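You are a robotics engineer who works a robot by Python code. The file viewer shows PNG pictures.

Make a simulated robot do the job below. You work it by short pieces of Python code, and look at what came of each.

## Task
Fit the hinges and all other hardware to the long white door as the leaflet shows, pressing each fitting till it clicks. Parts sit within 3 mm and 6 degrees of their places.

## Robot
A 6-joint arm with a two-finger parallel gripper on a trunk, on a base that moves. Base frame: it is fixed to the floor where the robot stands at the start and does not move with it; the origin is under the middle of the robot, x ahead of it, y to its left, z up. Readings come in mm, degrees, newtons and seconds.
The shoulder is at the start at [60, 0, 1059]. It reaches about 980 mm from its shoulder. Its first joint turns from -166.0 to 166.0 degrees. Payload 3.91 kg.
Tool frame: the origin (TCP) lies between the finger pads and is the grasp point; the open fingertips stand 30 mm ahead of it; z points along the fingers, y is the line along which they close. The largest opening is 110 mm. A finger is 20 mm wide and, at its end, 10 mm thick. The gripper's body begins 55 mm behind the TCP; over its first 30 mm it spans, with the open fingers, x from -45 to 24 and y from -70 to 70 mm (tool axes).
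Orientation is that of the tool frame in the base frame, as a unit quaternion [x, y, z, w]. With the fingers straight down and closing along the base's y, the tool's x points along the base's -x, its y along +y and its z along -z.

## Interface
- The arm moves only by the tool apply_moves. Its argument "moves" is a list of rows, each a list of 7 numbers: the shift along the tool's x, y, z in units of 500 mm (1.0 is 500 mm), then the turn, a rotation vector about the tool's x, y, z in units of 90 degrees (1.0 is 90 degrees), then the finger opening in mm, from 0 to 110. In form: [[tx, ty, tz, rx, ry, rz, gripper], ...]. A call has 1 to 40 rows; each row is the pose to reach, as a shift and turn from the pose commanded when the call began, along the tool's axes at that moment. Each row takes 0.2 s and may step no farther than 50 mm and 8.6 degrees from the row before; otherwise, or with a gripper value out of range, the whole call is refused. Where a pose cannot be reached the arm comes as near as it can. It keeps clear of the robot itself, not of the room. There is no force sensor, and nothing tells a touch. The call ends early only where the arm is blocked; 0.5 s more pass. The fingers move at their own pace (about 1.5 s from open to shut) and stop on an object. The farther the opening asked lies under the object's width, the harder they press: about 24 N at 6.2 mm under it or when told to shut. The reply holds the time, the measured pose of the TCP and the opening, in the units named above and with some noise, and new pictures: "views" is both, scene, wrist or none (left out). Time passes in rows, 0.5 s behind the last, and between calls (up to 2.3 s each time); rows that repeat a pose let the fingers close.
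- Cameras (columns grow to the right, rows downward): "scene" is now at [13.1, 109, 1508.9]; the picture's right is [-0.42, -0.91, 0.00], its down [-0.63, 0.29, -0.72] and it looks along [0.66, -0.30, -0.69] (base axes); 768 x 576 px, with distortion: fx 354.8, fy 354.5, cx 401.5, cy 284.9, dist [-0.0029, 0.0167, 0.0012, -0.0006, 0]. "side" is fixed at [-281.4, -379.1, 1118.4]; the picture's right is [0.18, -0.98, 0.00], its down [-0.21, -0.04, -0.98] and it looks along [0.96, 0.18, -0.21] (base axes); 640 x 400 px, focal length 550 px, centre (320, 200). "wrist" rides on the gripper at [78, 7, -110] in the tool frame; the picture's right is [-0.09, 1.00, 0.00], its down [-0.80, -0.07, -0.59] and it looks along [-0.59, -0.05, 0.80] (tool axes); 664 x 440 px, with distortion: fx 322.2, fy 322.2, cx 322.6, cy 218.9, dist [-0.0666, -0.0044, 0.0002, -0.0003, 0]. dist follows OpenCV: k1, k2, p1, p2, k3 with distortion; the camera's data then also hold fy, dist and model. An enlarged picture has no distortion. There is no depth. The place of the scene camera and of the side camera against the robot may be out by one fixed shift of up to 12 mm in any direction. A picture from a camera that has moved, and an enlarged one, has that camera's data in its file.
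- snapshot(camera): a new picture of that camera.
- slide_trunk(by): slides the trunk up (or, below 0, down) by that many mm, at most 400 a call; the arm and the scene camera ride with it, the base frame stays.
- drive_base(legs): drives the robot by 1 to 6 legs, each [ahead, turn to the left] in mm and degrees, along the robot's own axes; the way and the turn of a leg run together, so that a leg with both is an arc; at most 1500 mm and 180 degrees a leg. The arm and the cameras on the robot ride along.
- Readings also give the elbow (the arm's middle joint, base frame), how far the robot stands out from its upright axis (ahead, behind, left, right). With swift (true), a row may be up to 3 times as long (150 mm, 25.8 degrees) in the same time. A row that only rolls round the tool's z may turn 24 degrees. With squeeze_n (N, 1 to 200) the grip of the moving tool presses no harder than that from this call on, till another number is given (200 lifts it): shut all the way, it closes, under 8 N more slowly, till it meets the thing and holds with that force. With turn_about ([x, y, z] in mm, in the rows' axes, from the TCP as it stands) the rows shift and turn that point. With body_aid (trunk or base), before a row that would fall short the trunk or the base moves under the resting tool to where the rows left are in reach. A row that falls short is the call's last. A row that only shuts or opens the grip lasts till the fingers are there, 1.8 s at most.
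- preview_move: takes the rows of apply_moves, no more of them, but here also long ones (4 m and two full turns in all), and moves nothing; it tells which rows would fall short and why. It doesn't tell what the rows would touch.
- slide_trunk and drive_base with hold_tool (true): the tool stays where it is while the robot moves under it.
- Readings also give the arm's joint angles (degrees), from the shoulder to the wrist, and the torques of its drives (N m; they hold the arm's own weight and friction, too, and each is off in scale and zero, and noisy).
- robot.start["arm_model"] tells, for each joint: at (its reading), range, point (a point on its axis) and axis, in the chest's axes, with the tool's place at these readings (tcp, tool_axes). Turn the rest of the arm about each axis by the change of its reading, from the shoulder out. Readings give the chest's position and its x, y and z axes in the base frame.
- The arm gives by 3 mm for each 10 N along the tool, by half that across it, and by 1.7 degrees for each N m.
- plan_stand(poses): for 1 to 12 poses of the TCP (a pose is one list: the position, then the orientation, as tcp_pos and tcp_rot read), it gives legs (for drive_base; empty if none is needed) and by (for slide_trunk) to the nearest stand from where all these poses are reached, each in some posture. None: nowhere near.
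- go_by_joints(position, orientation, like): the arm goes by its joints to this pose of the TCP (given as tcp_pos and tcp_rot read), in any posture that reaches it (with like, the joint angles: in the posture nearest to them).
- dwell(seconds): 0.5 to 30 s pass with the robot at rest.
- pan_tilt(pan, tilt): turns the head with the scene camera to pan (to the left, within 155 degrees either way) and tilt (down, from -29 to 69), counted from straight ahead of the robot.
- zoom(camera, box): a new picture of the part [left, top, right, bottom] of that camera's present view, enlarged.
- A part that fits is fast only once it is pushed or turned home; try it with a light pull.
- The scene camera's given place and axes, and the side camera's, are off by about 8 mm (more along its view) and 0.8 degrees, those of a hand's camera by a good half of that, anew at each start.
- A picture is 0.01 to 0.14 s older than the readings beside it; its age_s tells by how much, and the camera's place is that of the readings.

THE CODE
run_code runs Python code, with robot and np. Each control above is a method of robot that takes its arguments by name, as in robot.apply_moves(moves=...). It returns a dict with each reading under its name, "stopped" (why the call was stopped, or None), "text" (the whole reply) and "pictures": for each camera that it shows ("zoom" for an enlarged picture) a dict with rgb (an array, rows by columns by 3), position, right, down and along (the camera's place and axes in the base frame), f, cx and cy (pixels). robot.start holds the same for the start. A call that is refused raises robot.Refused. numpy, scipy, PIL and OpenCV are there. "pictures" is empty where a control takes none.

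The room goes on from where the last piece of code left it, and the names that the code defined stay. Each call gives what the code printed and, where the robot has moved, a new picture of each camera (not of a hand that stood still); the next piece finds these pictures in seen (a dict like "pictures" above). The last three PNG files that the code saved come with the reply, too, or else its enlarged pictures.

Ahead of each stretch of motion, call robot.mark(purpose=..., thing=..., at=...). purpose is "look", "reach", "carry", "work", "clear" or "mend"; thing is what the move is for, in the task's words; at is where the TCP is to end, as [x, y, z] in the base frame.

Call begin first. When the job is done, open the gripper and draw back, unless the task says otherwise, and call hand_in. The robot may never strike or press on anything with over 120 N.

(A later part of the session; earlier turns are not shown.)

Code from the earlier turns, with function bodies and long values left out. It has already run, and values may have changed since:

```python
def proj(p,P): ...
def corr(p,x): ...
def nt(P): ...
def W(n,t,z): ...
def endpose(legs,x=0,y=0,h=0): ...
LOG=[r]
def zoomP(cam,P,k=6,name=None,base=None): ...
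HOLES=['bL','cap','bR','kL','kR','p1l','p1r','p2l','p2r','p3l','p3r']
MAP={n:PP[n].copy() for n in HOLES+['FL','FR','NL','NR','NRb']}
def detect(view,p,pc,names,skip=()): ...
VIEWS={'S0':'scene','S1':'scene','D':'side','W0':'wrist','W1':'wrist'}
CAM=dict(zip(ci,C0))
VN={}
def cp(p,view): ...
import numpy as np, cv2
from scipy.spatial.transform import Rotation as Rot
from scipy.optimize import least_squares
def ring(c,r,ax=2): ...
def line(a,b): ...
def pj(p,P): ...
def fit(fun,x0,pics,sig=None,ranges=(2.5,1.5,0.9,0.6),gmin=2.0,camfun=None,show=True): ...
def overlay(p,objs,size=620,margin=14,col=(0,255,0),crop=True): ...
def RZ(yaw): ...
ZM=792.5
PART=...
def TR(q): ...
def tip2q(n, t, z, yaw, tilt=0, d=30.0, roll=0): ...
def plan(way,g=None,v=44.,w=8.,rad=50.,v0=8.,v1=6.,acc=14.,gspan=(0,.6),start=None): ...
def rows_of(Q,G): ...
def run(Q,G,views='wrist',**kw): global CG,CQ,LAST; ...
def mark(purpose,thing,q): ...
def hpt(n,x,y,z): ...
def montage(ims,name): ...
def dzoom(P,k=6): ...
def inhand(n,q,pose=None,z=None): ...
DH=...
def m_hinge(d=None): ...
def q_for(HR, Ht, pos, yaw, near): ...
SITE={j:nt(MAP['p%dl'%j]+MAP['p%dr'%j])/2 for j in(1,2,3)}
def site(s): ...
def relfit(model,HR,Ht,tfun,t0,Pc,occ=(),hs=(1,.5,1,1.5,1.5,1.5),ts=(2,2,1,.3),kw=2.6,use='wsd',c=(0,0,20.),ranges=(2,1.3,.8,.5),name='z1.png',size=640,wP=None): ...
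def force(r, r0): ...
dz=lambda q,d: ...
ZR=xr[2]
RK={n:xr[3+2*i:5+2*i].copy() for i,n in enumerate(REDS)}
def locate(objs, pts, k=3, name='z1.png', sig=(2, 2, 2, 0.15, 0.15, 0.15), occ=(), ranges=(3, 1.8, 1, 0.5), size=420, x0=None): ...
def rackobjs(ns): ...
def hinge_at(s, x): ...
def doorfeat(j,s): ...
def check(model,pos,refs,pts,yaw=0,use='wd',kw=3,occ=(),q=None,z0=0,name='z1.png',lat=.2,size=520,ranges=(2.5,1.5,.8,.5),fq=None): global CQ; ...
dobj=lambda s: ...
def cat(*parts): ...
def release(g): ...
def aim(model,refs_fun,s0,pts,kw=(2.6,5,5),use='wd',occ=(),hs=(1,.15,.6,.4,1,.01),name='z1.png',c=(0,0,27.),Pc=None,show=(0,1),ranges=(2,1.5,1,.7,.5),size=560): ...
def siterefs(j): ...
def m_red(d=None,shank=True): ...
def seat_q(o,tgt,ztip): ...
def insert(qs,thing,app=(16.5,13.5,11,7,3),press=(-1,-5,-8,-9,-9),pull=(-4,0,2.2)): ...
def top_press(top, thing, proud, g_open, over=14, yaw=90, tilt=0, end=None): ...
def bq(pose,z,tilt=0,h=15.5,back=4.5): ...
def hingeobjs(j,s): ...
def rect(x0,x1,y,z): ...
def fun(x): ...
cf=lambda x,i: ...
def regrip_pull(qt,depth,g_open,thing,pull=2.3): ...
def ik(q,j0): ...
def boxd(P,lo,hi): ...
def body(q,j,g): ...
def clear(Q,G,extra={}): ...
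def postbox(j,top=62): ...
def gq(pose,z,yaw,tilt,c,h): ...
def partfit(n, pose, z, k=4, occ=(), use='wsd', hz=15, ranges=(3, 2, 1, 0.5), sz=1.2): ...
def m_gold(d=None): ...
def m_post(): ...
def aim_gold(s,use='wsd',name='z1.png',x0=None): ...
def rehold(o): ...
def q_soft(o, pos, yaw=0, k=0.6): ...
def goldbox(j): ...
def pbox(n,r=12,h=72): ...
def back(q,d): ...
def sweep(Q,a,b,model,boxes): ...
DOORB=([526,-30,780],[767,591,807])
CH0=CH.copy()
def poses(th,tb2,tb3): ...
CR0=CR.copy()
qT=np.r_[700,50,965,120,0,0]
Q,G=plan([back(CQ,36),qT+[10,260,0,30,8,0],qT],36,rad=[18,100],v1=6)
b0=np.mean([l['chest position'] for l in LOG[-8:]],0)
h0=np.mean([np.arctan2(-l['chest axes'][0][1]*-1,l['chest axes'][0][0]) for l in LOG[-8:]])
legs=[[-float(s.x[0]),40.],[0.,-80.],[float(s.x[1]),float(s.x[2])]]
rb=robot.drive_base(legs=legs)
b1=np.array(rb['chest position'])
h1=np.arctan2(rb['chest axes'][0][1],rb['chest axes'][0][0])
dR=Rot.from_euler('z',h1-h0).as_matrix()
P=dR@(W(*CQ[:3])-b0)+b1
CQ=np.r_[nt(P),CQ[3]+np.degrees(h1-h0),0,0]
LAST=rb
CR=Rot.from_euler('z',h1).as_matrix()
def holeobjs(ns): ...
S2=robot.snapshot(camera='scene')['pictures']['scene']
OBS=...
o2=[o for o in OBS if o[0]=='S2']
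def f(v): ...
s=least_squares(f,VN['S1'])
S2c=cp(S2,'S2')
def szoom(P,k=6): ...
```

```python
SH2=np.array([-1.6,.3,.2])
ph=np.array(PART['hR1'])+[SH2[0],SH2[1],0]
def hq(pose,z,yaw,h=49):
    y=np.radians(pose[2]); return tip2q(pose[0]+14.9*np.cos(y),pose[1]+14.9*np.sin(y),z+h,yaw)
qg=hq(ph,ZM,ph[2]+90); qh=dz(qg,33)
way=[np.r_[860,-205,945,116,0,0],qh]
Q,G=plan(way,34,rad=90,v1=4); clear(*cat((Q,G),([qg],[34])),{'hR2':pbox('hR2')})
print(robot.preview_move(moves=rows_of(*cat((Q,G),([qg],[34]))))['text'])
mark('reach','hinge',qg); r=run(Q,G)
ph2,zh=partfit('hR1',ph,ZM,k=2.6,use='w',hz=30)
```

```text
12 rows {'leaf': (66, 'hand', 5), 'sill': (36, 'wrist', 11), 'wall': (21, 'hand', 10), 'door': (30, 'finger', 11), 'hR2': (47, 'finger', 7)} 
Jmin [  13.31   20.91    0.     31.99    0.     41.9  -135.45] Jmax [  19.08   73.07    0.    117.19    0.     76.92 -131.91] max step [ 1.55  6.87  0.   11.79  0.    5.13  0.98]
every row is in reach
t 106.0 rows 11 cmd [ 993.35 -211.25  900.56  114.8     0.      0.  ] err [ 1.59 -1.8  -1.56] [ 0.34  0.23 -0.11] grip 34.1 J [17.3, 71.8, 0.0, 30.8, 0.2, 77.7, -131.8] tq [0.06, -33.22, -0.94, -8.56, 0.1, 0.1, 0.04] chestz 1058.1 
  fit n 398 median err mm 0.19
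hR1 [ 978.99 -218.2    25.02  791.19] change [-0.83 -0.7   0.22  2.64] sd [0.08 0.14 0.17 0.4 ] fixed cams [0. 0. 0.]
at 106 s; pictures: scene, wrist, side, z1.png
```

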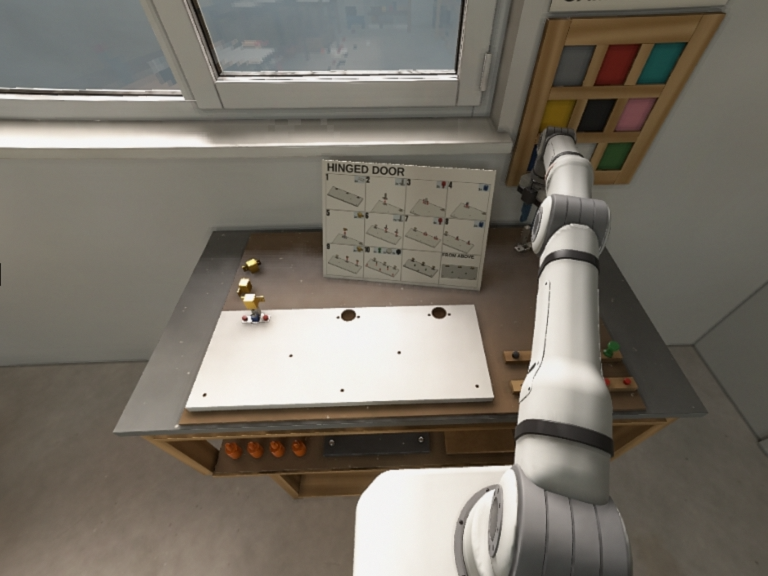

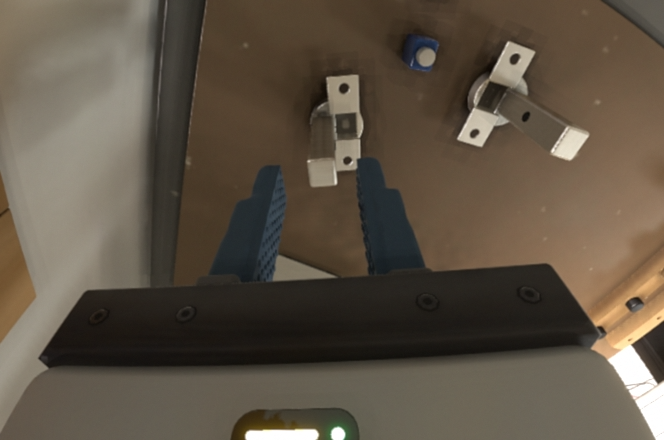

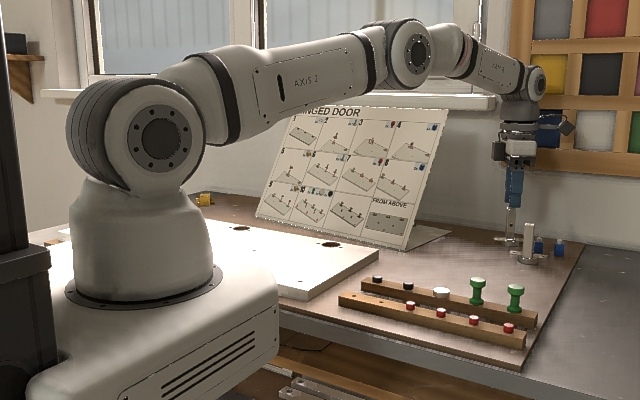

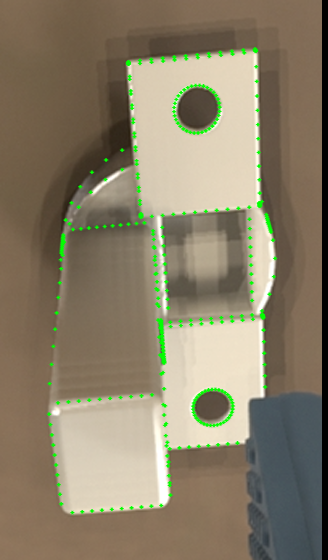

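```python
sh=np.r_[ph2[:2]-PART['hR1'][:2],zh-ZM]
pb2,_=partfit('b2',np.array(PART['b2'])+[sh[0],sh[1],0],zh,k=5,use='w',sz=.5)
pr2,zr2=partfit('hR2',np.array(PART['hR2'])+[sh[0],sh[1],0],zh,k=2.2,use='w',hz=30,sz=.8)
zh=zh-.6
qg=hq(ph2,zh,ph2[2]+90)
Q,G=plan([qg],28,v=20,v0=6,v1=3); r=run(*cat((Q,G),([qg],[0])),views='none')
HR,Ht=inhand('hR1',qg,ph2,zh)
qp=q_for(HR,Ht,SITE[2]+SH2+[0,0,11],0,[90,0,0])
wayc=[dz(qg,46)+[-10,2,0,0,0,0],np.r_[790,-165,qp[2]+30,105,0,0],np.r_[735,-30,qp[2]+30,95,0,0],qp+[-5,-45,28,0,0,0],qp]
Q2,G2=plan(wayc,0,rad=[25,70,70,30],v1=4); clear(Q2,G2*0+14,{'hR2':pbox('hR2')}); sweep(Q2,HR,Ht,m_hinge(),{'hR2':pbox('hR2'),'door':DOORB})
mark('carry','hinge',dz(qp,-21)); r=run(Q2,G2)
SH=np.array([-1,-.5,0.])
HR2,Ht2,s2=relfit(m_hinge(),HR,Ht,lambda s:[site(s)],np.r_[SITE[2]+SH2,0],W(*SITE[2])+[0,0,18],c=(0,0,18.),ranges=(3,2,1.3,.8,.5))
```

```text
fit n 158 median err mm 0.09
b2 [ 956.04 -274.75   11.24  791.37] change [ 1.7  -0.06 -1.74  0.18] sd [0.15 0.04 0.68 0.44] fixed cams [0. 0. 0.]
  fit n 429 median err mm 0.25
hR2 [ 899.04 -268.23 -175.61  792.42] change [ 0.92 -0.13 -0.2   1.22] sd [0.23 0.06 0.21 0.36] fixed cams [0. 0. 0.]
t 107.7 rows 4 cmd [ 992.49 -211.9   869.59  115.02    0.      0.  ] err [ 1.23 -1.63 -1.29] [0.38 0.34 0.24] grip 13.2 J [17.4, 73.2, 0.0, 32.7, 0.2, 74.4, -132.5] tq [0.04, -32.57, -1.05, -8.72, 0.17, 0.18, 0.09] chestz 1058.0 
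19 rows {'leaf': (61, 'hand', 4), 'sill': (39, 'wrist', 0), 'wall': (25, 'hand', 0), 'door': (46, 'finger', 0), 'hR2': (60, 'finger', 3)} 
Jmin [ -28.86   26.57    0.     35.41    0.     38.08 -132.22] Jmax [ 18.15  70.75   0.   115.35   0.01  73.84 -61.06] max step [ 5.06  8.73  0.   16.09  0.    7.35  6.8 ]
part clearance {'leaf': (71, 7), 'hR2': (27, 3), 'door': (11, 18)}
t 112.1 rows 19 cmd [751.42 280.06 896.96  90.     0.     0.  ] err [ 2.57 -0.5   1.44] [ 0.25 -0.03 -0.  ] grip 13.2 J [-28.7, 38.0, 0.0, 99.6, 0.3, 42.3, -61.4] tq [0.4, -23.82, -1.52, -6.74, 0.05, 0.05, 0.07] chestz 1058.0 
  fit n 1238 median err mm 0.14
in-hand change [-0.31  0.13 -0.3   0.03  0.32  0.51] sd [0.18 0.12 0.33 0.14 0.13 0.14]
target [735.71 278.88 806.6    0.03] change [-0.81 -1.18 -0.36  0.03] sd [0.1  0.14 0.33 0.19] cam shifts [-1.   -0.5  -0.   -2.62 -0.22 -0.57 -1.58  0.01 -0.45]
part at [736.43 280.17 818.24] rot [-0.32 -0.03 -0.51]
at 112 s; pictures: scene, wrist, side, z1.png
```

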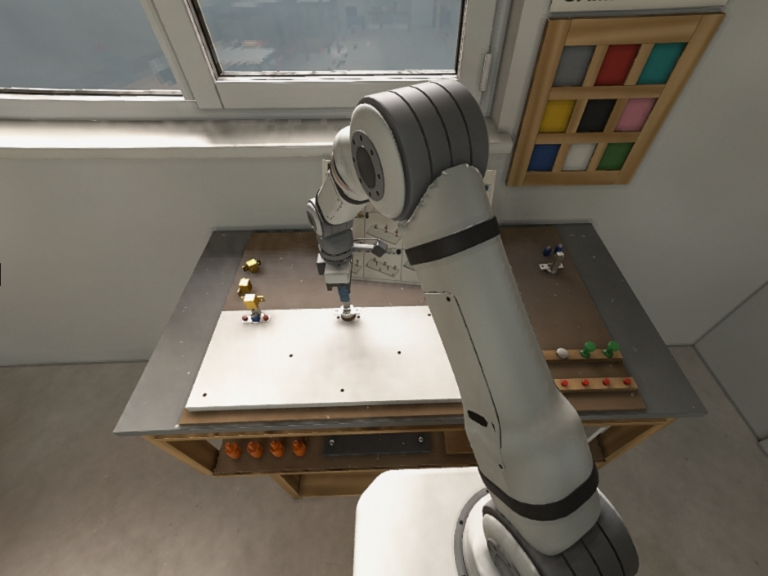

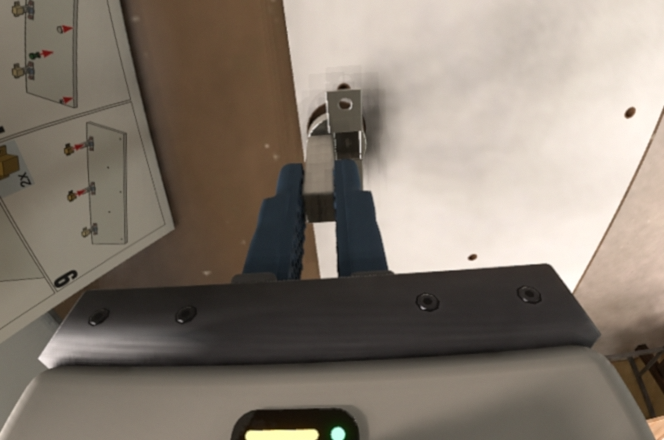

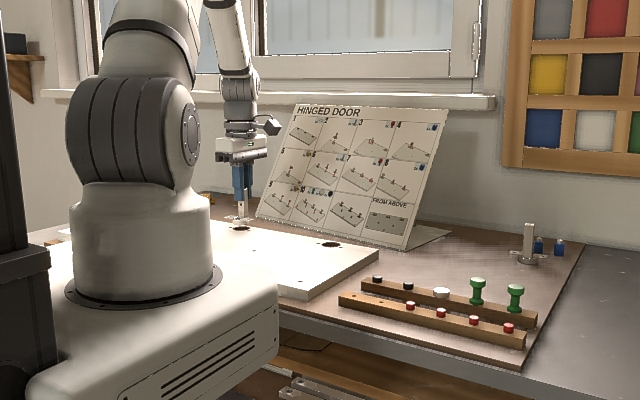

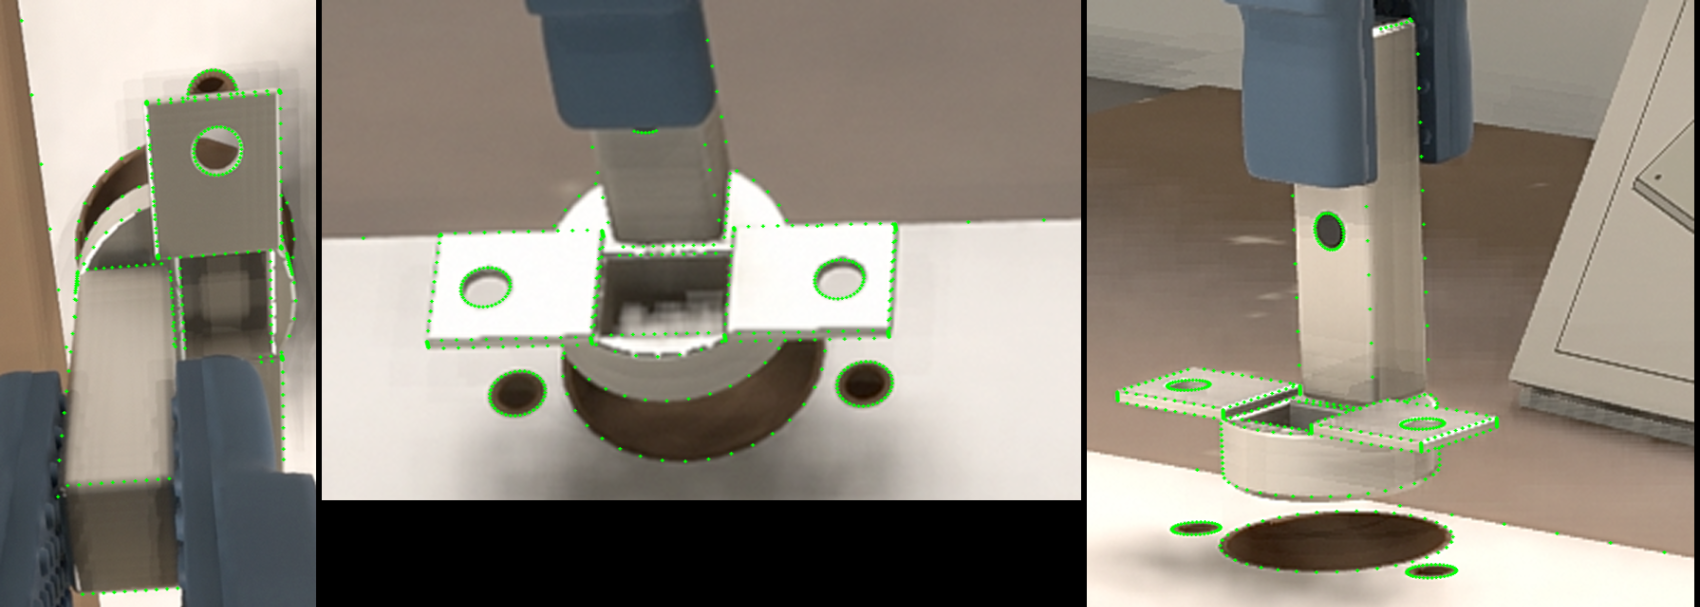

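```python
def place_hinge(j,HR2,Ht2,s):
    P,R=TR(CQ); o=(None,R@HR2,P+R@Ht2); qs=q_soft(o,s[:3]-[0,0,DH['ch']],0,.8); print(qs-CQ)
    mark('work','hinge',qs); r0=LAST
    Q=np.array([dz(qs,d) for d in(18,14,10.5,6.5,2.5,-1.5,-5,-7,-7)]); r=run(Q,np.zeros(len(Q))); print('force',force(r,r0)); return qs
qs=place_hinge(2,HR2,Ht2,s2)
SS=[-2.6,-.2,-.55];SD=[-1.6,0,-.45]
def seathinge(j,s,q):
    return check(m_hinge(),s[:3]-[0,0,DH['ch']],[doorfeat(j,s)],[W(*s[:3])+[0,0,10]],occ=[dobj(s)],use='wsd',lat=.5,kw=2.2,q=q)
x=seathinge(2,s2,qs)
```

```text
[ -0.68  -1.53 -21.96   0.4    0.25  -0.03]
t 113.9 rows 9 cmd [750.74 278.53 868.    90.4    0.25  -0.03] err [ 2.23 -0.76  8.2 ] [-0.   -0.06  0.1 ] grip 13.2 J [-28.6, 40.2, 0.0, 100.0, 0.4, 39.8, -62.2] tq [-0.99, -16.14, -0.9, -2.87, 0.32, 0.39, 0.05] chestz 1058.4 
force [13.9 14.6]
  fit n 1118 median err mm 0.16
part off [-0.08 -0.27 -0.04] sd z 0.13 rot [ 0.05 -0.44  0.17] hand shift [-0.3  -0.36  0.03] [-0.14  0.24  0.35]
at 114 s; pictures: scene, wrist, side, z1.png
```

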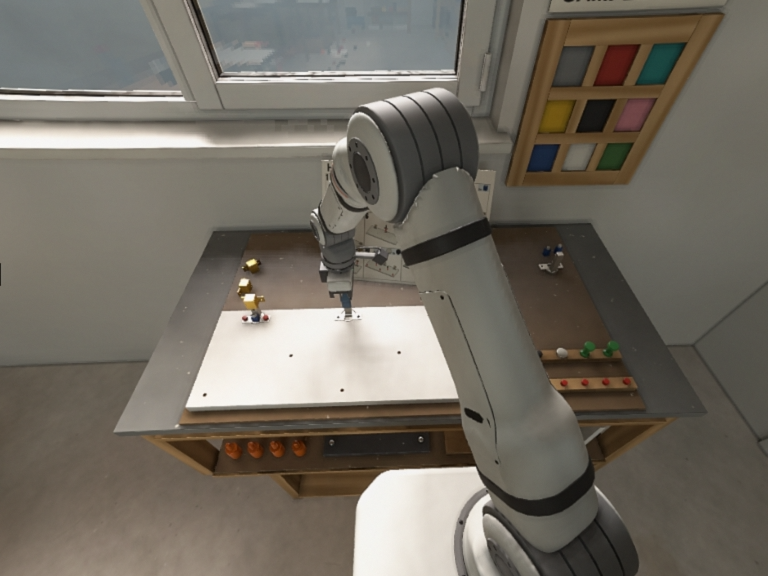

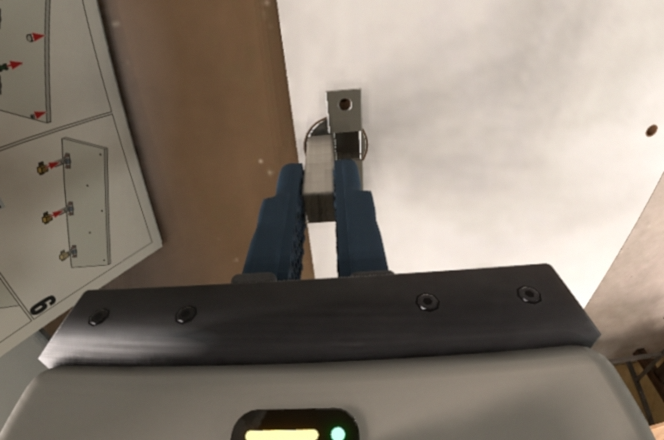

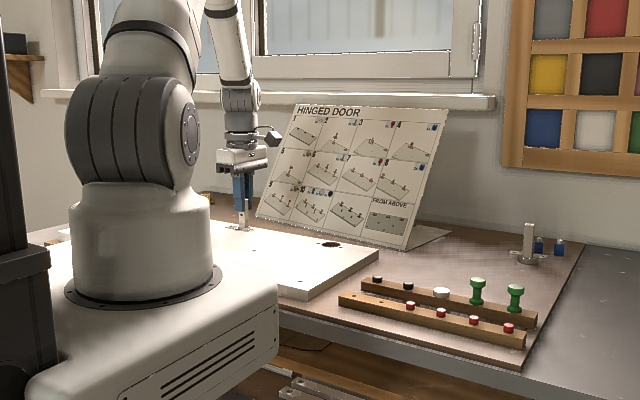

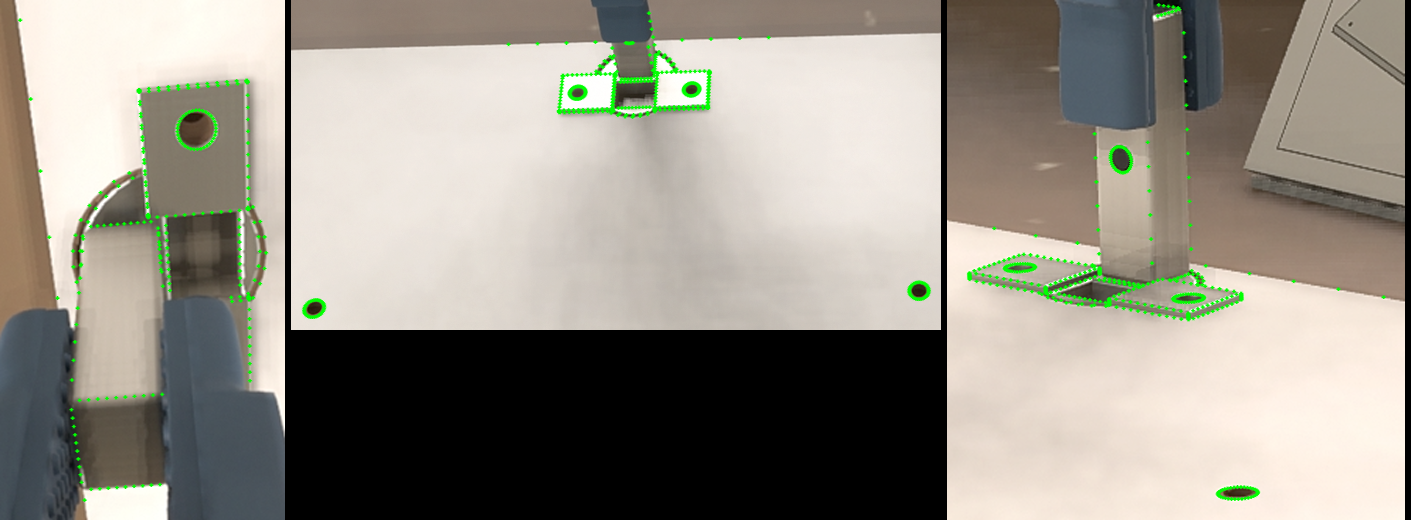

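```python
mark('clear','hinge',dz(qs,36))
r=run(np.array([dz(qs,-1),dz(qs,-1)]),np.array([0,34.]),views='none')
p3=np.array([899.2,-268.1,-175.6]); z3=ZM+1.8
qg=hq(p3,z3,p3[2]+270)
way=[dz(qs,48),np.r_[742,-90,925,93,0,0],dz(qg,48),qg]
Q,G=plan(way,34,rad=[16,120,22],v1=3); clear(Q,G)
mark('reach','hinge',qg); r=run(*cat((Q,G),([qg],[0])),views='none')
HR,Ht=inhand('hR2',qg,p3,z3)
qp=q_for(HR,Ht,SITE[3]+[-2,-.5,11],0,[-90,0,0]); print(qp)
wayc=[dz(qg,46)+[-4,0,0,0,0,0],np.r_[745,-150,qp[2]+26,20,0,0],qp+[-10,-30,24,12,0,0],qp]
Q2,G2=plan(wayc,0,rad=[22,70,22],v1=4); clear(Q2,G2*0+14); sweep(Q2,HR,Ht,m_hinge(),{'door':DOORB,'b2':([945,-285,780],[970,-265,819])})
print(robot.preview_move(moves=rows_of(Q2,G2))['text'])
```

```text
t 114.8 rows 2 cmd [750.74 278.53 874.    90.4    0.25  -0.03] err [ 1.38 -0.78  2.2 ] [-0.   -0.06  0.1 ] grip 34.3 J [-28.7, 39.9, 0.0, 100.3, 0.5, 39.6, -62.1] tq [0.13, -23.63, -1.01, -7.12, 0.08, 0.27, 0.06] chestz 1058.8 
18 rows {'leaf': (71, 'hand', 11), 'sill': (142, 'hand', 14), 'wall': (131, 'hand', 16), 'door': (32, 'finger', 17)} 
Jmin [ -28.67   27.5     0.     68.46    0.     38.37 -118.93] Jmax [ 24.62  55.72   0.   114.13   0.37  58.44 -61.92] max step [5.14 5.08 0.   9.77 0.05 4.68 5.41]
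t 119.5 rows 19 cmd [ 884.34 -269.24  869.36   94.4     0.      0.  ] err [ 2.48 -1.74 -0.46] [ 0.18  0.29 -0.2 ] grip 13.4 J [24.7, 56.1, 0.0, 68.2, 0.1, 56.0, -119.0] tq [0.04, -28.89, -1.07, -8.26, 0.05, 0.11, -0.03] chestz 1058.8 
[751.11  58.99 896.76 -90.     0.     0.  ]
27 rows {'leaf': (87, 'hand', 26), 'sill': (148, 'hand', 1), 'wall': (133, 'hand', 0), 'door': (46, 'finger', 0)} 
Jmin [  -5.42   27.55    0.     68.97    0.     35.55 -118.97] Jmax [ 24.66  54.42   0.   114.86   0.01  58.05  95.51] max step [1.84 3.03 0.   4.81 0.   2.31 9.58]
part clearance {'leaf': (70, 17), 'door': (11, 26), 'b2': (36, 0)}
every row is in reach
at 120 s; pictures: scene, wrist, side
```

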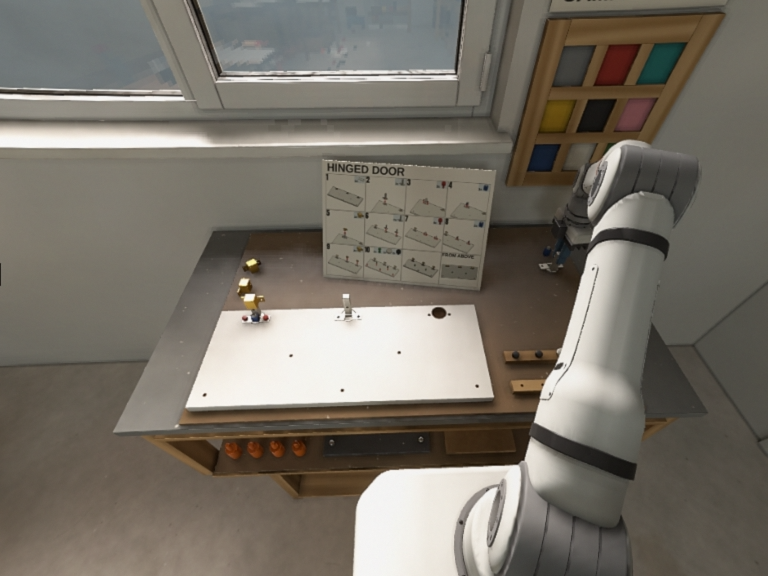

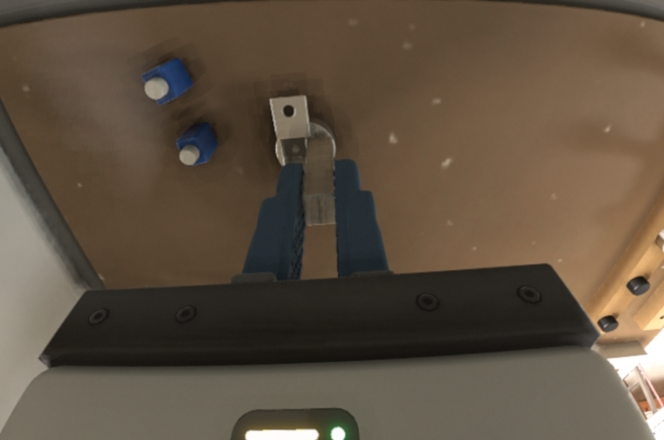

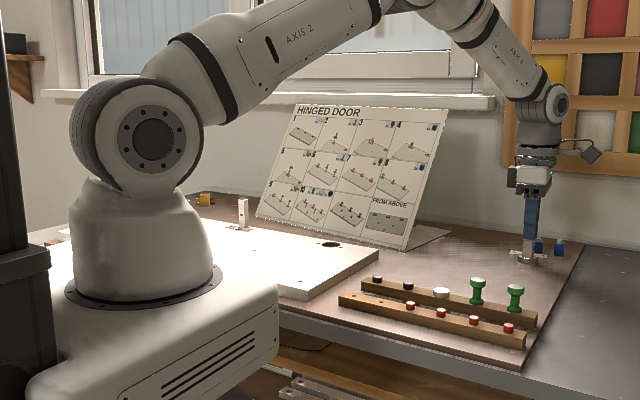

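```python
pb2b,zb2=partfit('b2',pb2,ZM+1.8,k=5,use='w',sz=.6)
pb3,zb3=partfit('b3',np.array(PART['b3'])+[-1,-.3,0],ZM+1.8,k=5,use='w',sz=.6)
def lean(j,s):
    Pc=W(*s[:3])+[0,0,25]; pl=[dict(szoom(Pc),occ=[dobj(s)]),dict(dzoom(Pc),occ=[dobj(s)])]
    fun=lambda x:[hinge_at(s,x[:6]),doorfeat(j,s)]; cf=lambda x,i:dict(pl[i],position=pl[i]['position']+W(*x[6+3*i:9+3*i]))
    x,sd=fit(fun,np.r_[.3,0,.5,0,3,0,SS,SD],pl,[1,1,1,1,4,1]+[.5]*6,camfun=cf,ranges=(3,2,1.5,1,.6)); print('hinge',j,x[:6]); return x[:6],[overlay(cf(x,i),fun(x)[:1],500) for i in range(2)]
lean2,ims=lean(2,s2); montage(ims,'z2.png')
mark('carry','hinge',dz(qp,-21)); r=run(Q2,G2)
SH=np.array([-2,-.2,-.4])
HR2,Ht2,s3=relfit(m_hinge(),HR,Ht,lambda s:[site(s)],np.r_[SITE[3]+[-2,-.5,0],0],W(*SITE[3])+[0,0,18],c=(0,0,18.),ranges=(3,2,1.3,.8,.5),use='wd')
```

```text
fit n 143 median err mm 0.1
b2 [ 955.21 -273.76   13.04  790.51] change [-0.83  0.99  1.8   0.15] sd [0.22 0.21 0.99 0.47] fixed cams [0. 0. 0.]
  fit n 155 median err mm 0.11
b3 [ 962.47 -309.48   19.75  791.26] change [-0.75  0.62  1.25  0.9 ] sd [0.23 0.11 0.62 0.45] fixed cams [0. 0. 0.]
  fit n 954 median err mm 0.14
hinge 2 [-0.04 -0.27  0.01  0.11  0.08  0.54]
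t 125.4 rows 27 cmd [751.11  58.99 896.76 -90.     0.     0.  ] err [ 0.03 -1.43  0.84] [ 0.16  0.03 -0.  ] grip 13.4 J [-5.2, 31.2, 0.0, 113.2, 0.4, 35.7, 95.0] tq [0.66, -21.1, -1.08, -6.92, 0.09, 0.14, 0.01] chestz 1058.8 
  fit n 761 median err mm 0.12
in-hand change [-1.29  0.12 -0.56  0.4   0.38 -0.48] sd [0.18 0.13 0.33 0.14 0.12 0.17]
target [736.69  60.97 806.47  -0.06] change [ 0.47  1.98 -0.29 -0.06] sd [0.11 0.14 0.35 0.22] cam shifts [-2.   -0.2  -0.4  -2.13  1.06 -0.09]
part at [735.9   57.98 818.43] rot [0.38 0.4  0.48]
at 125 s; pictures: scene, wrist, side, z2.png, z1.png
```

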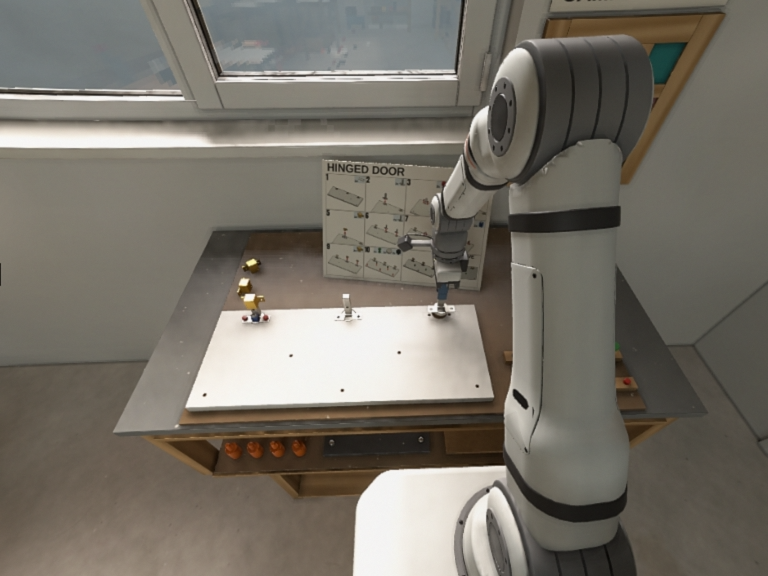

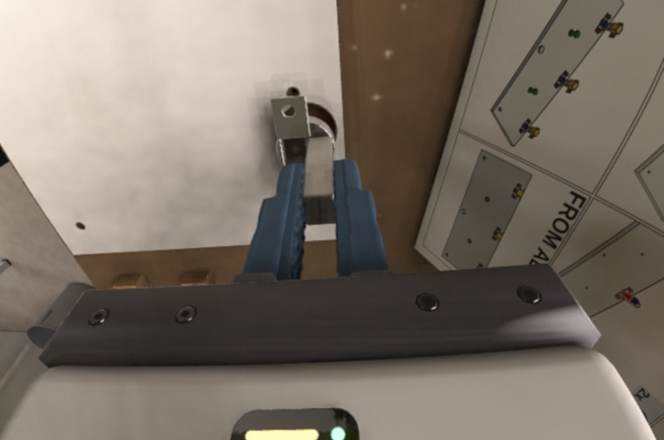

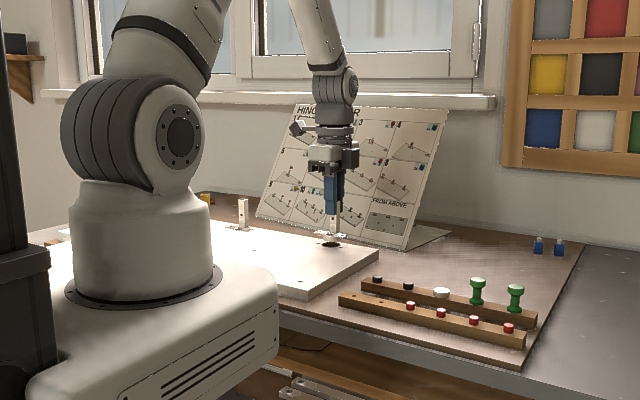

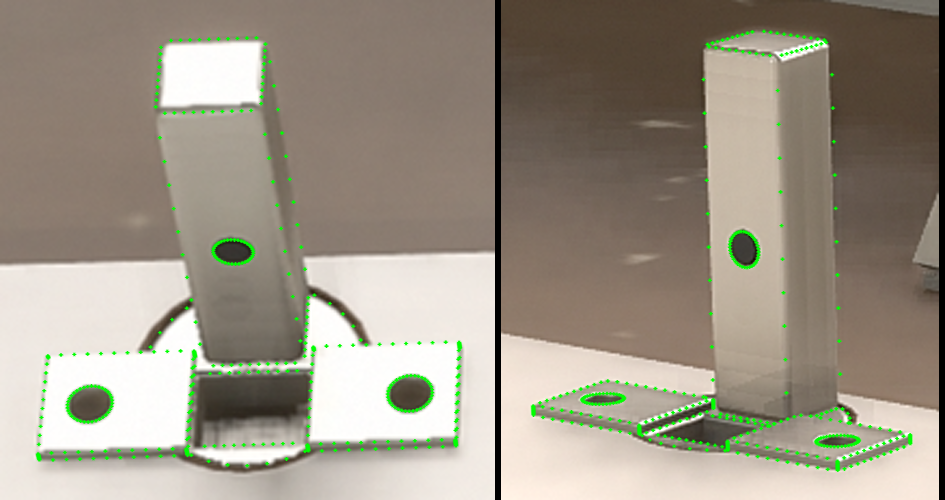

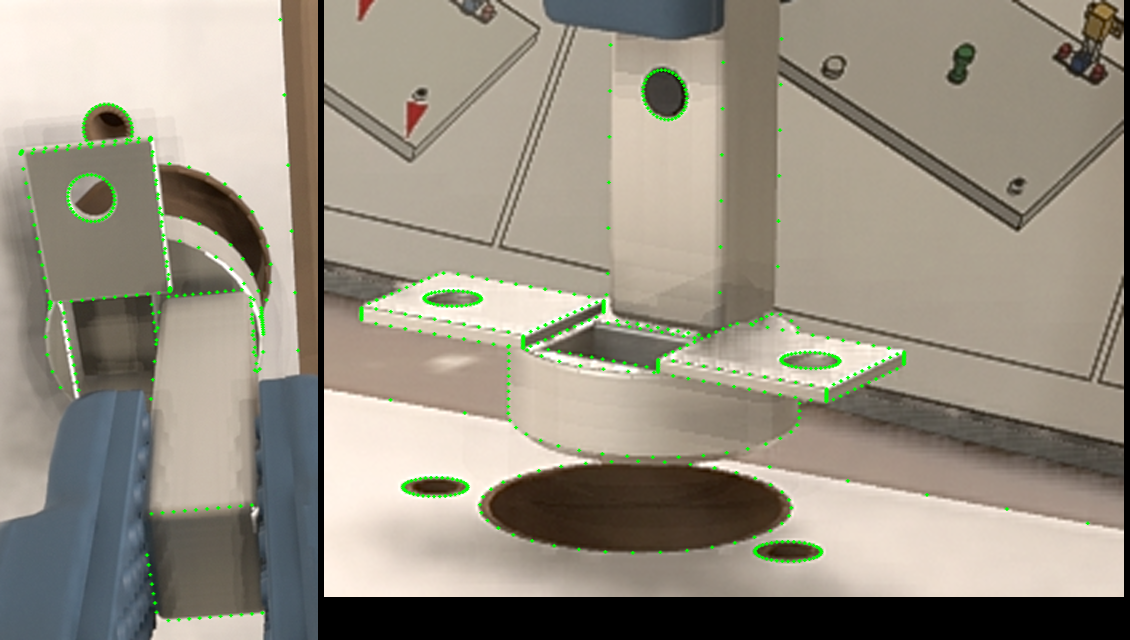

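```python
SD=[-2.1,1.05,-.1]; SS=[-1.6,1.5,-.5]
qs=place_hinge(3,HR2,Ht2,s3)
def sidez(P):
    return dzoom(P,6)
def track(p0,p1,P,hw=14,hh=14):
    # sub-pixel shift (right, up) in mm of the patch round world point P between two zooms of a fixed camera
    uv,z=pj(p0,P[None]); u,v=uv[0].round().astype(int); g=lambda p:cv2.GaussianBlur(p['rgb'].astype(np.float32).mean(2),(0,0),.9)
    a,b=g(p0),g(p1); T=a[v-hh:v+hh+1,u-hw:u+hw+1]; m=22
    c=cv2.matchTemplate(b[v-hh-m:v+hh+1+m,u-hw-m:u+hw+1+m],T,cv2.TM_CCOEFF_NORMED); j,i=np.unravel_index(c.argmax(),c.shape)
    j=np.clip(j,1,2*m-1);i=np.clip(i,1,2*m-1); sp=lambda l,c0,r:.5*(l-r)/(l-2*c0+r)
    du=i-m+sp(*c[j,i-1:i+2]); dv=j-m+sp(*c[j-1:j+2,i]); k=z[0]/p0['f']; return np.round([du*k,-dv*k,c.max()],2)
Pc3=W(*s3[:3])+[0,0,22]
x=seathinge(3,s3,qs)
T0=sidez(Pc3)
Pdot=W(*(s3[:3]+[7.5,0,28.7])); Pwing=W(*(s3[:3]+[-9,-31,1])); Pfin=W(*(s3[:3]+[15-17,-10,39.5]))
```

```text
[  0.35   3.31 -22.18  -0.39   0.3   -0.32]
t 127.2 rows 9 cmd [751.46  62.3  867.58 -90.39   0.3   -0.32] err [ 0.82 -1.61  7.42] [-0.05  0.01 -0.19] grip 13.4 J [-5.9, 33.8, 0.0, 113.3, -0.6, 32.6, 96.9] tq [0.03, -14.44, -1.59, -2.84, 0.09, -0.16, 0.04] chestz 1059.4 
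force [13.7 17.5]
  fit n 987 median err mm 0.14
part off [-0.02  0.34  0.08] sd z 0.13 rot [ 0.12  0.1  -0.16] hand shift [0.04 0.4  0.02] [ 0.3  -0.    0.03]
at 127 s; pictures: scene, wrist, side, z1.png
```

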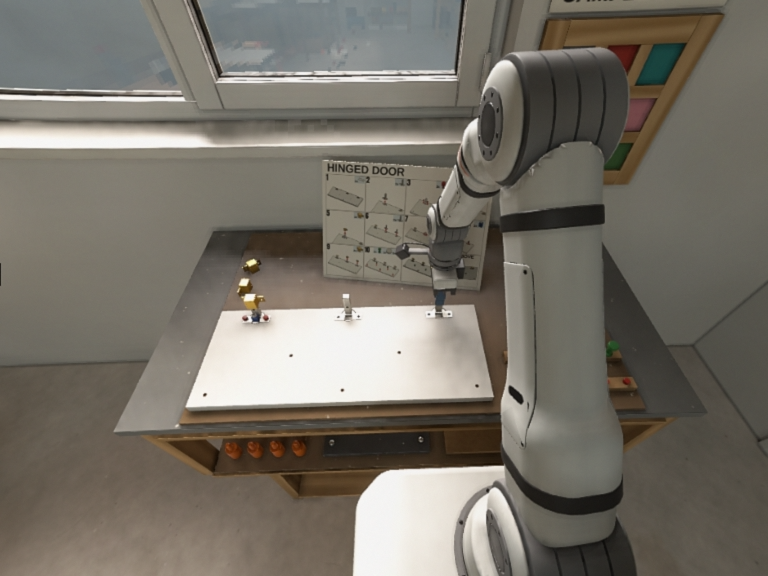

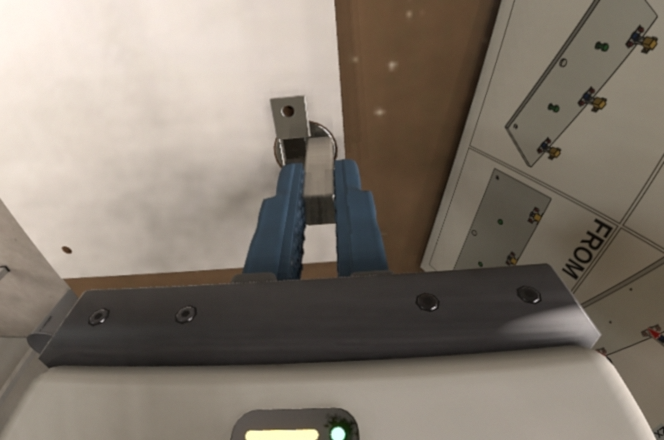

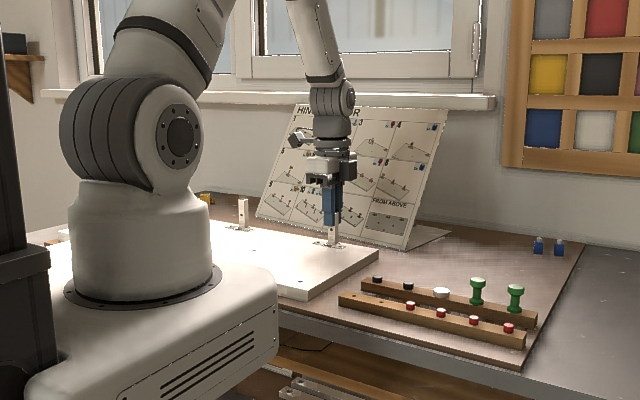

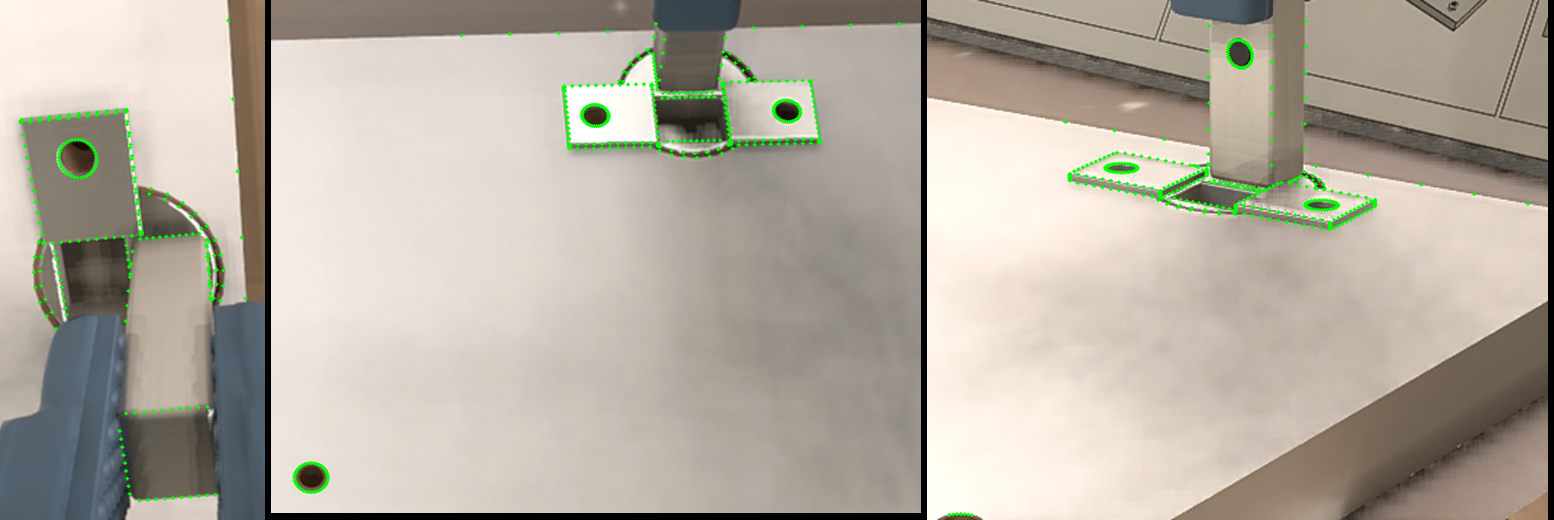

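```python
def rise(tag):
    T1=sidez(Pc3); a,b,c=track(T0,T1,Pdot),track(T0,T1,Pwing,22,9),track(T0,T1,Pfin); print(tag,'dot',a,'wing',b,'finger',c); return a[1]
rise('same')
for i,d in enumerate((0.6,1.3,2.0)):
    Q=np.array([dz(qs,-3),dz(qs,-.5),dz(qs,d)] if i==0 else [dz(qs,d)]); r=run(Q,np.zeros(len(Q)),views='none')
    if rise(d)>.25: break
```

```text
same dot [-0. -0.  1.] wing [-0.  0.  1.] finger [-0. -0.  1.]
t 128.0 rows 3 cmd [751.46  62.3  875.18 -90.39   0.3   -0.32] err [ 0.91 -1.57 -0.08] [-0.05  0.01 -0.19] grip 13.4 J [-5.9, 33.6, 0.0, 113.5, -0.6, 32.6, 96.9] tq [-0.12, -22.1, -1.4, -5.86, 0.13, 0.05, -0.01] chestz 1059.5 
0.6 dot [-0.01  0.01  1.  ] wing [-0.02  0.01  0.99] finger [-0.    0.02  1.  ]
t 128.5 rows 1 cmd [751.46  62.3  875.88 -90.39   0.3   -0.32] err [ 0.17 -0.79  1.12] [-0.05  0.01 -0.03] grip 13.4 J [-5.9, 33.5, 0.0, 113.5, -0.6, 32.6, 96.9] tq [-0.36, -22.48, -0.83, -6.63, 0.14, 0.23, 0.01] chestz 1059.7 
1.3 dot [0.12 0.69 0.99] wing [0.24 0.51 0.92] finger [0.1  0.67 1.  ]
at 129 s; pictures: scene, wrist, side, 323_zoom.png, 325_zoom.png, 327_zoom.png
```

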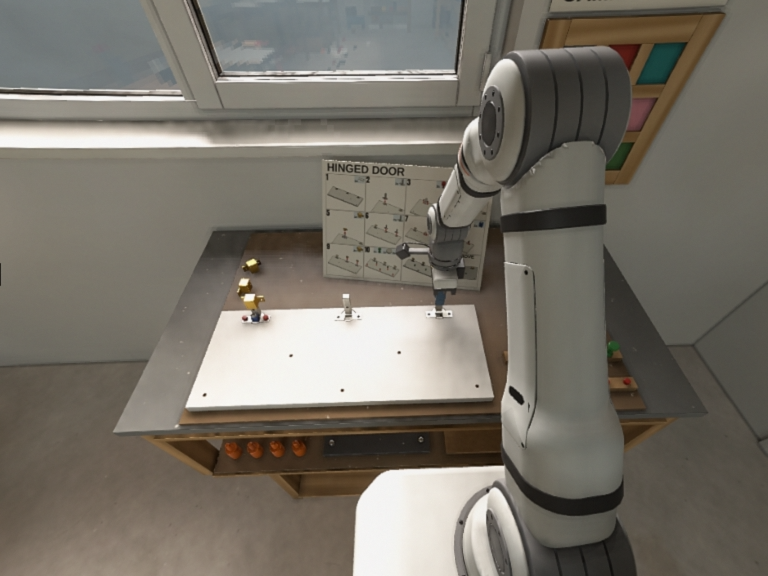

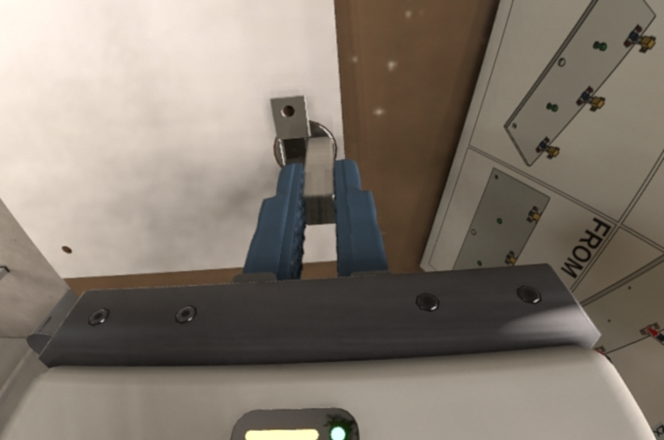

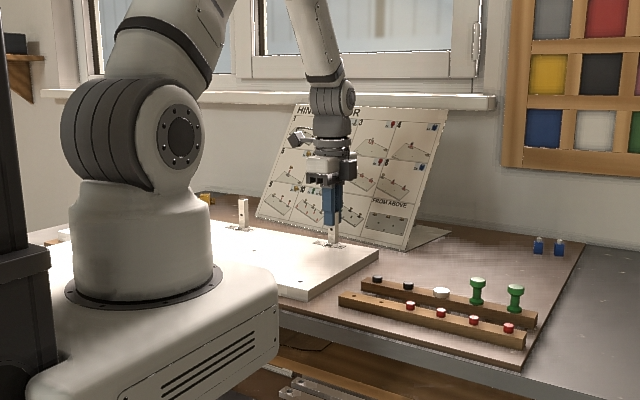

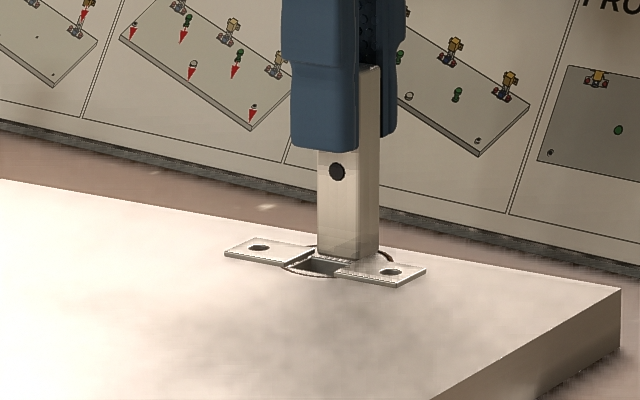

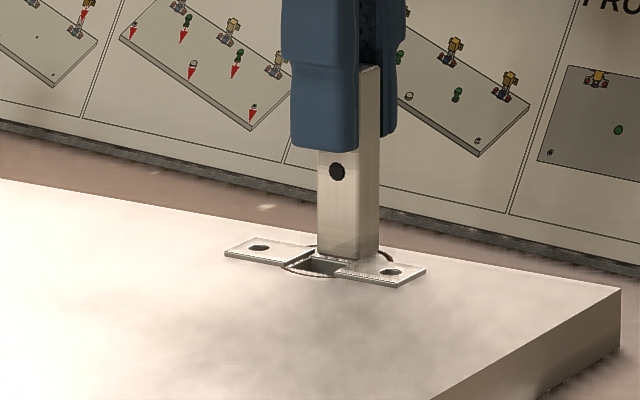

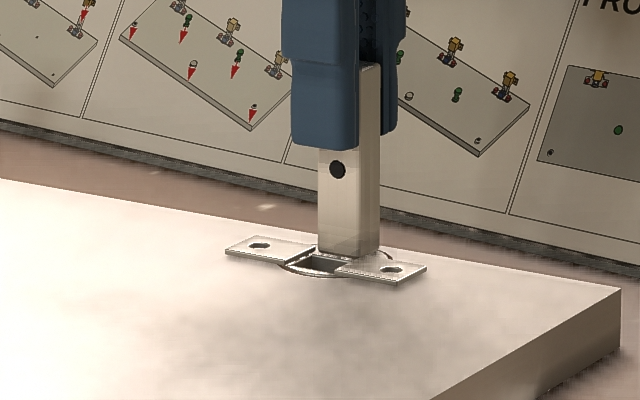

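```python
Q=np.array([dz(qs,d) for d in(3.2,)]); r=run(Q,np.zeros(len(Q)),views='none'); rise(3.2)
Q=np.array([dz(qs,d) for d in(-1,-5,-7,-7,-1,-1)]); r=run(Q,np.array([0,0,0,0,0,34.]),views='none'); rise('released')
lean3,ims=lean(3,s3); montage(ims,'z1.png')
```

```text
t 129.1 rows 1 cmd [751.46  62.3  877.78 -90.39   0.3   -0.32] err [ 1.26 -1.65  0.12] [-0.3   0.04 -0.03] grip 13.4 J [-6.0, 33.3, 0.0, 113.5, -1.0, 33.0, 97.5] tq [-1.0, -21.48, -1.21, -6.97, 0.35, -0.06, 0.09] chestz 1059.7 
3.2 dot [-0.2   2.96  0.99] wing [0.08 1.85 0.7 ] finger [-0.23  2.92  0.99]
t 130.8 rows 6 cmd [751.46  62.3  873.58 -90.39   0.3   -0.32] err [ 0.57 -0.42  1.12] [0.11 0.04 0.07] grip 34.0 J [-5.8, 33.7, 0.0, 113.6, -0.4, 32.3, 96.6] tq [0.15, -21.39, -1.53, -5.69, 0.12, 0.06, 0.0] chestz 1059.7 
released dot [1.76 0.69 0.88] wing [0.33 1.11 0.78] finger [-7.61 -3.99  0.82]
  fit n 771 median err mm 0.16
hinge 3 [ 0.7   0.28  0.98  0.12  5.24 -0.37]
at 131 s; pictures: scene, wrist, side, z1.png
```

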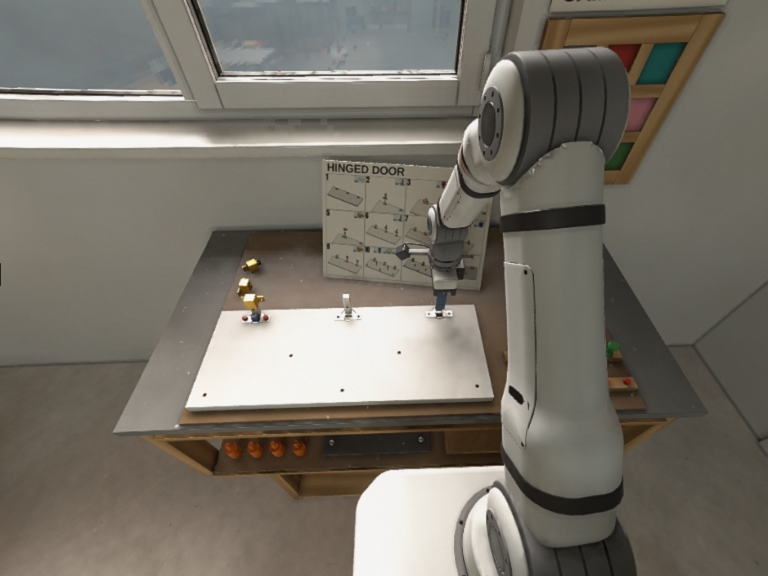

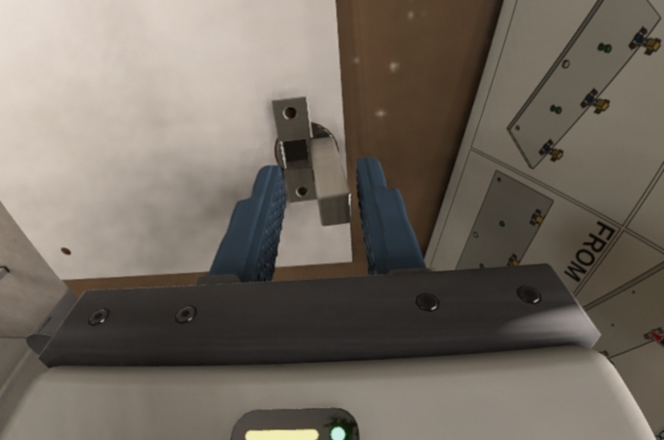

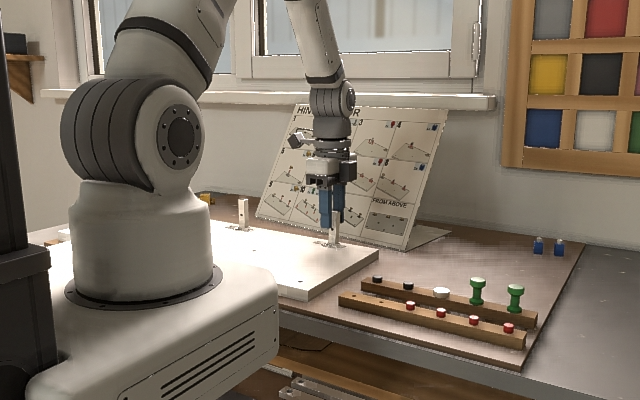

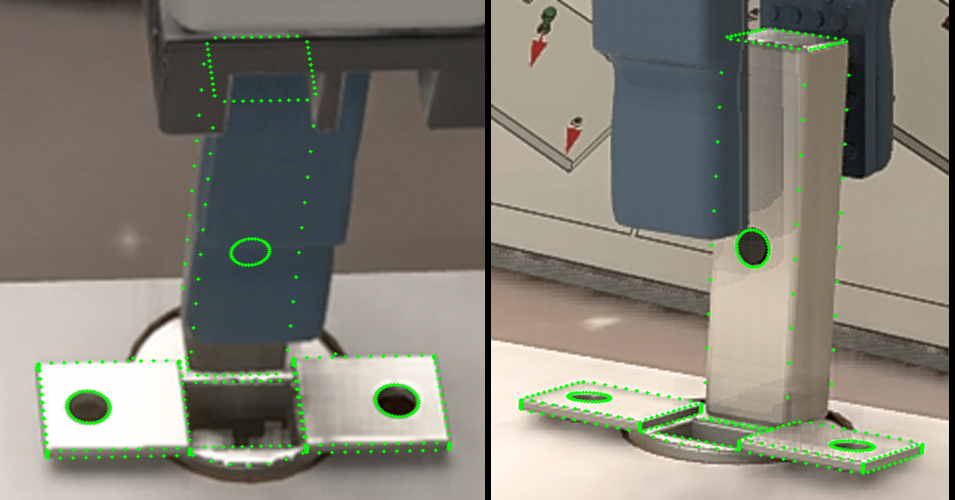

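```python
mark('mend','hinge',qs)
Q=np.array([dz(qs,0),dz(qs,0)]+[dz(qs,d) for d in(6,16,25,25)]); r=run(Q,np.array([34,0,0,0,0,0.]))
HRx,Htx=HR2,Ht2
SH=np.array([-2,1,-.3])
HR3,Ht3,s3b=relfit(m_hinge(),HRx,Htx,lambda s:[site(s)],s3,W(*SITE[3])+[0,0,18],c=(0,0,18.),ranges=(3,2,1.3,.8,.5),use='wsd',hs=(1,.5,1,2,1.5,1.5))
```

```text
t 132.6 rows 6 cmd [751.46  62.3  899.58 -90.39   0.3   -0.32] err [ 0.43 -1.98  0.22] [0.11 0.04 0.07] grip 13.1 J [-5.8, 30.9, 0.0, 113.2, -0.3, 35.6, 96.6] tq [-0.46, -20.72, -0.75, -6.46, 0.04, 0.22, 0.04] chestz 1059.7 
  fit n 1170 median err mm 0.13
in-hand change [-0.39  0.12 -0.17  0.27  0.04  0.16] sd [0.17 0.21 0.31 0.23 0.12 0.15]
target [736.72  60.27 806.89  -0.06] change [ 0.03 -0.7   0.41  0.  ] sd [0.11 0.14 0.34 0.19] cam shifts [-2.    1.   -0.3  -1.8   1.05 -0.08 -1.54  0.69  0.14]
part at [736.52  60.67 821.41] rot [ 0.12  0.35 -0.07]
at 133 s; pictures: scene, wrist, side, z1.png
```

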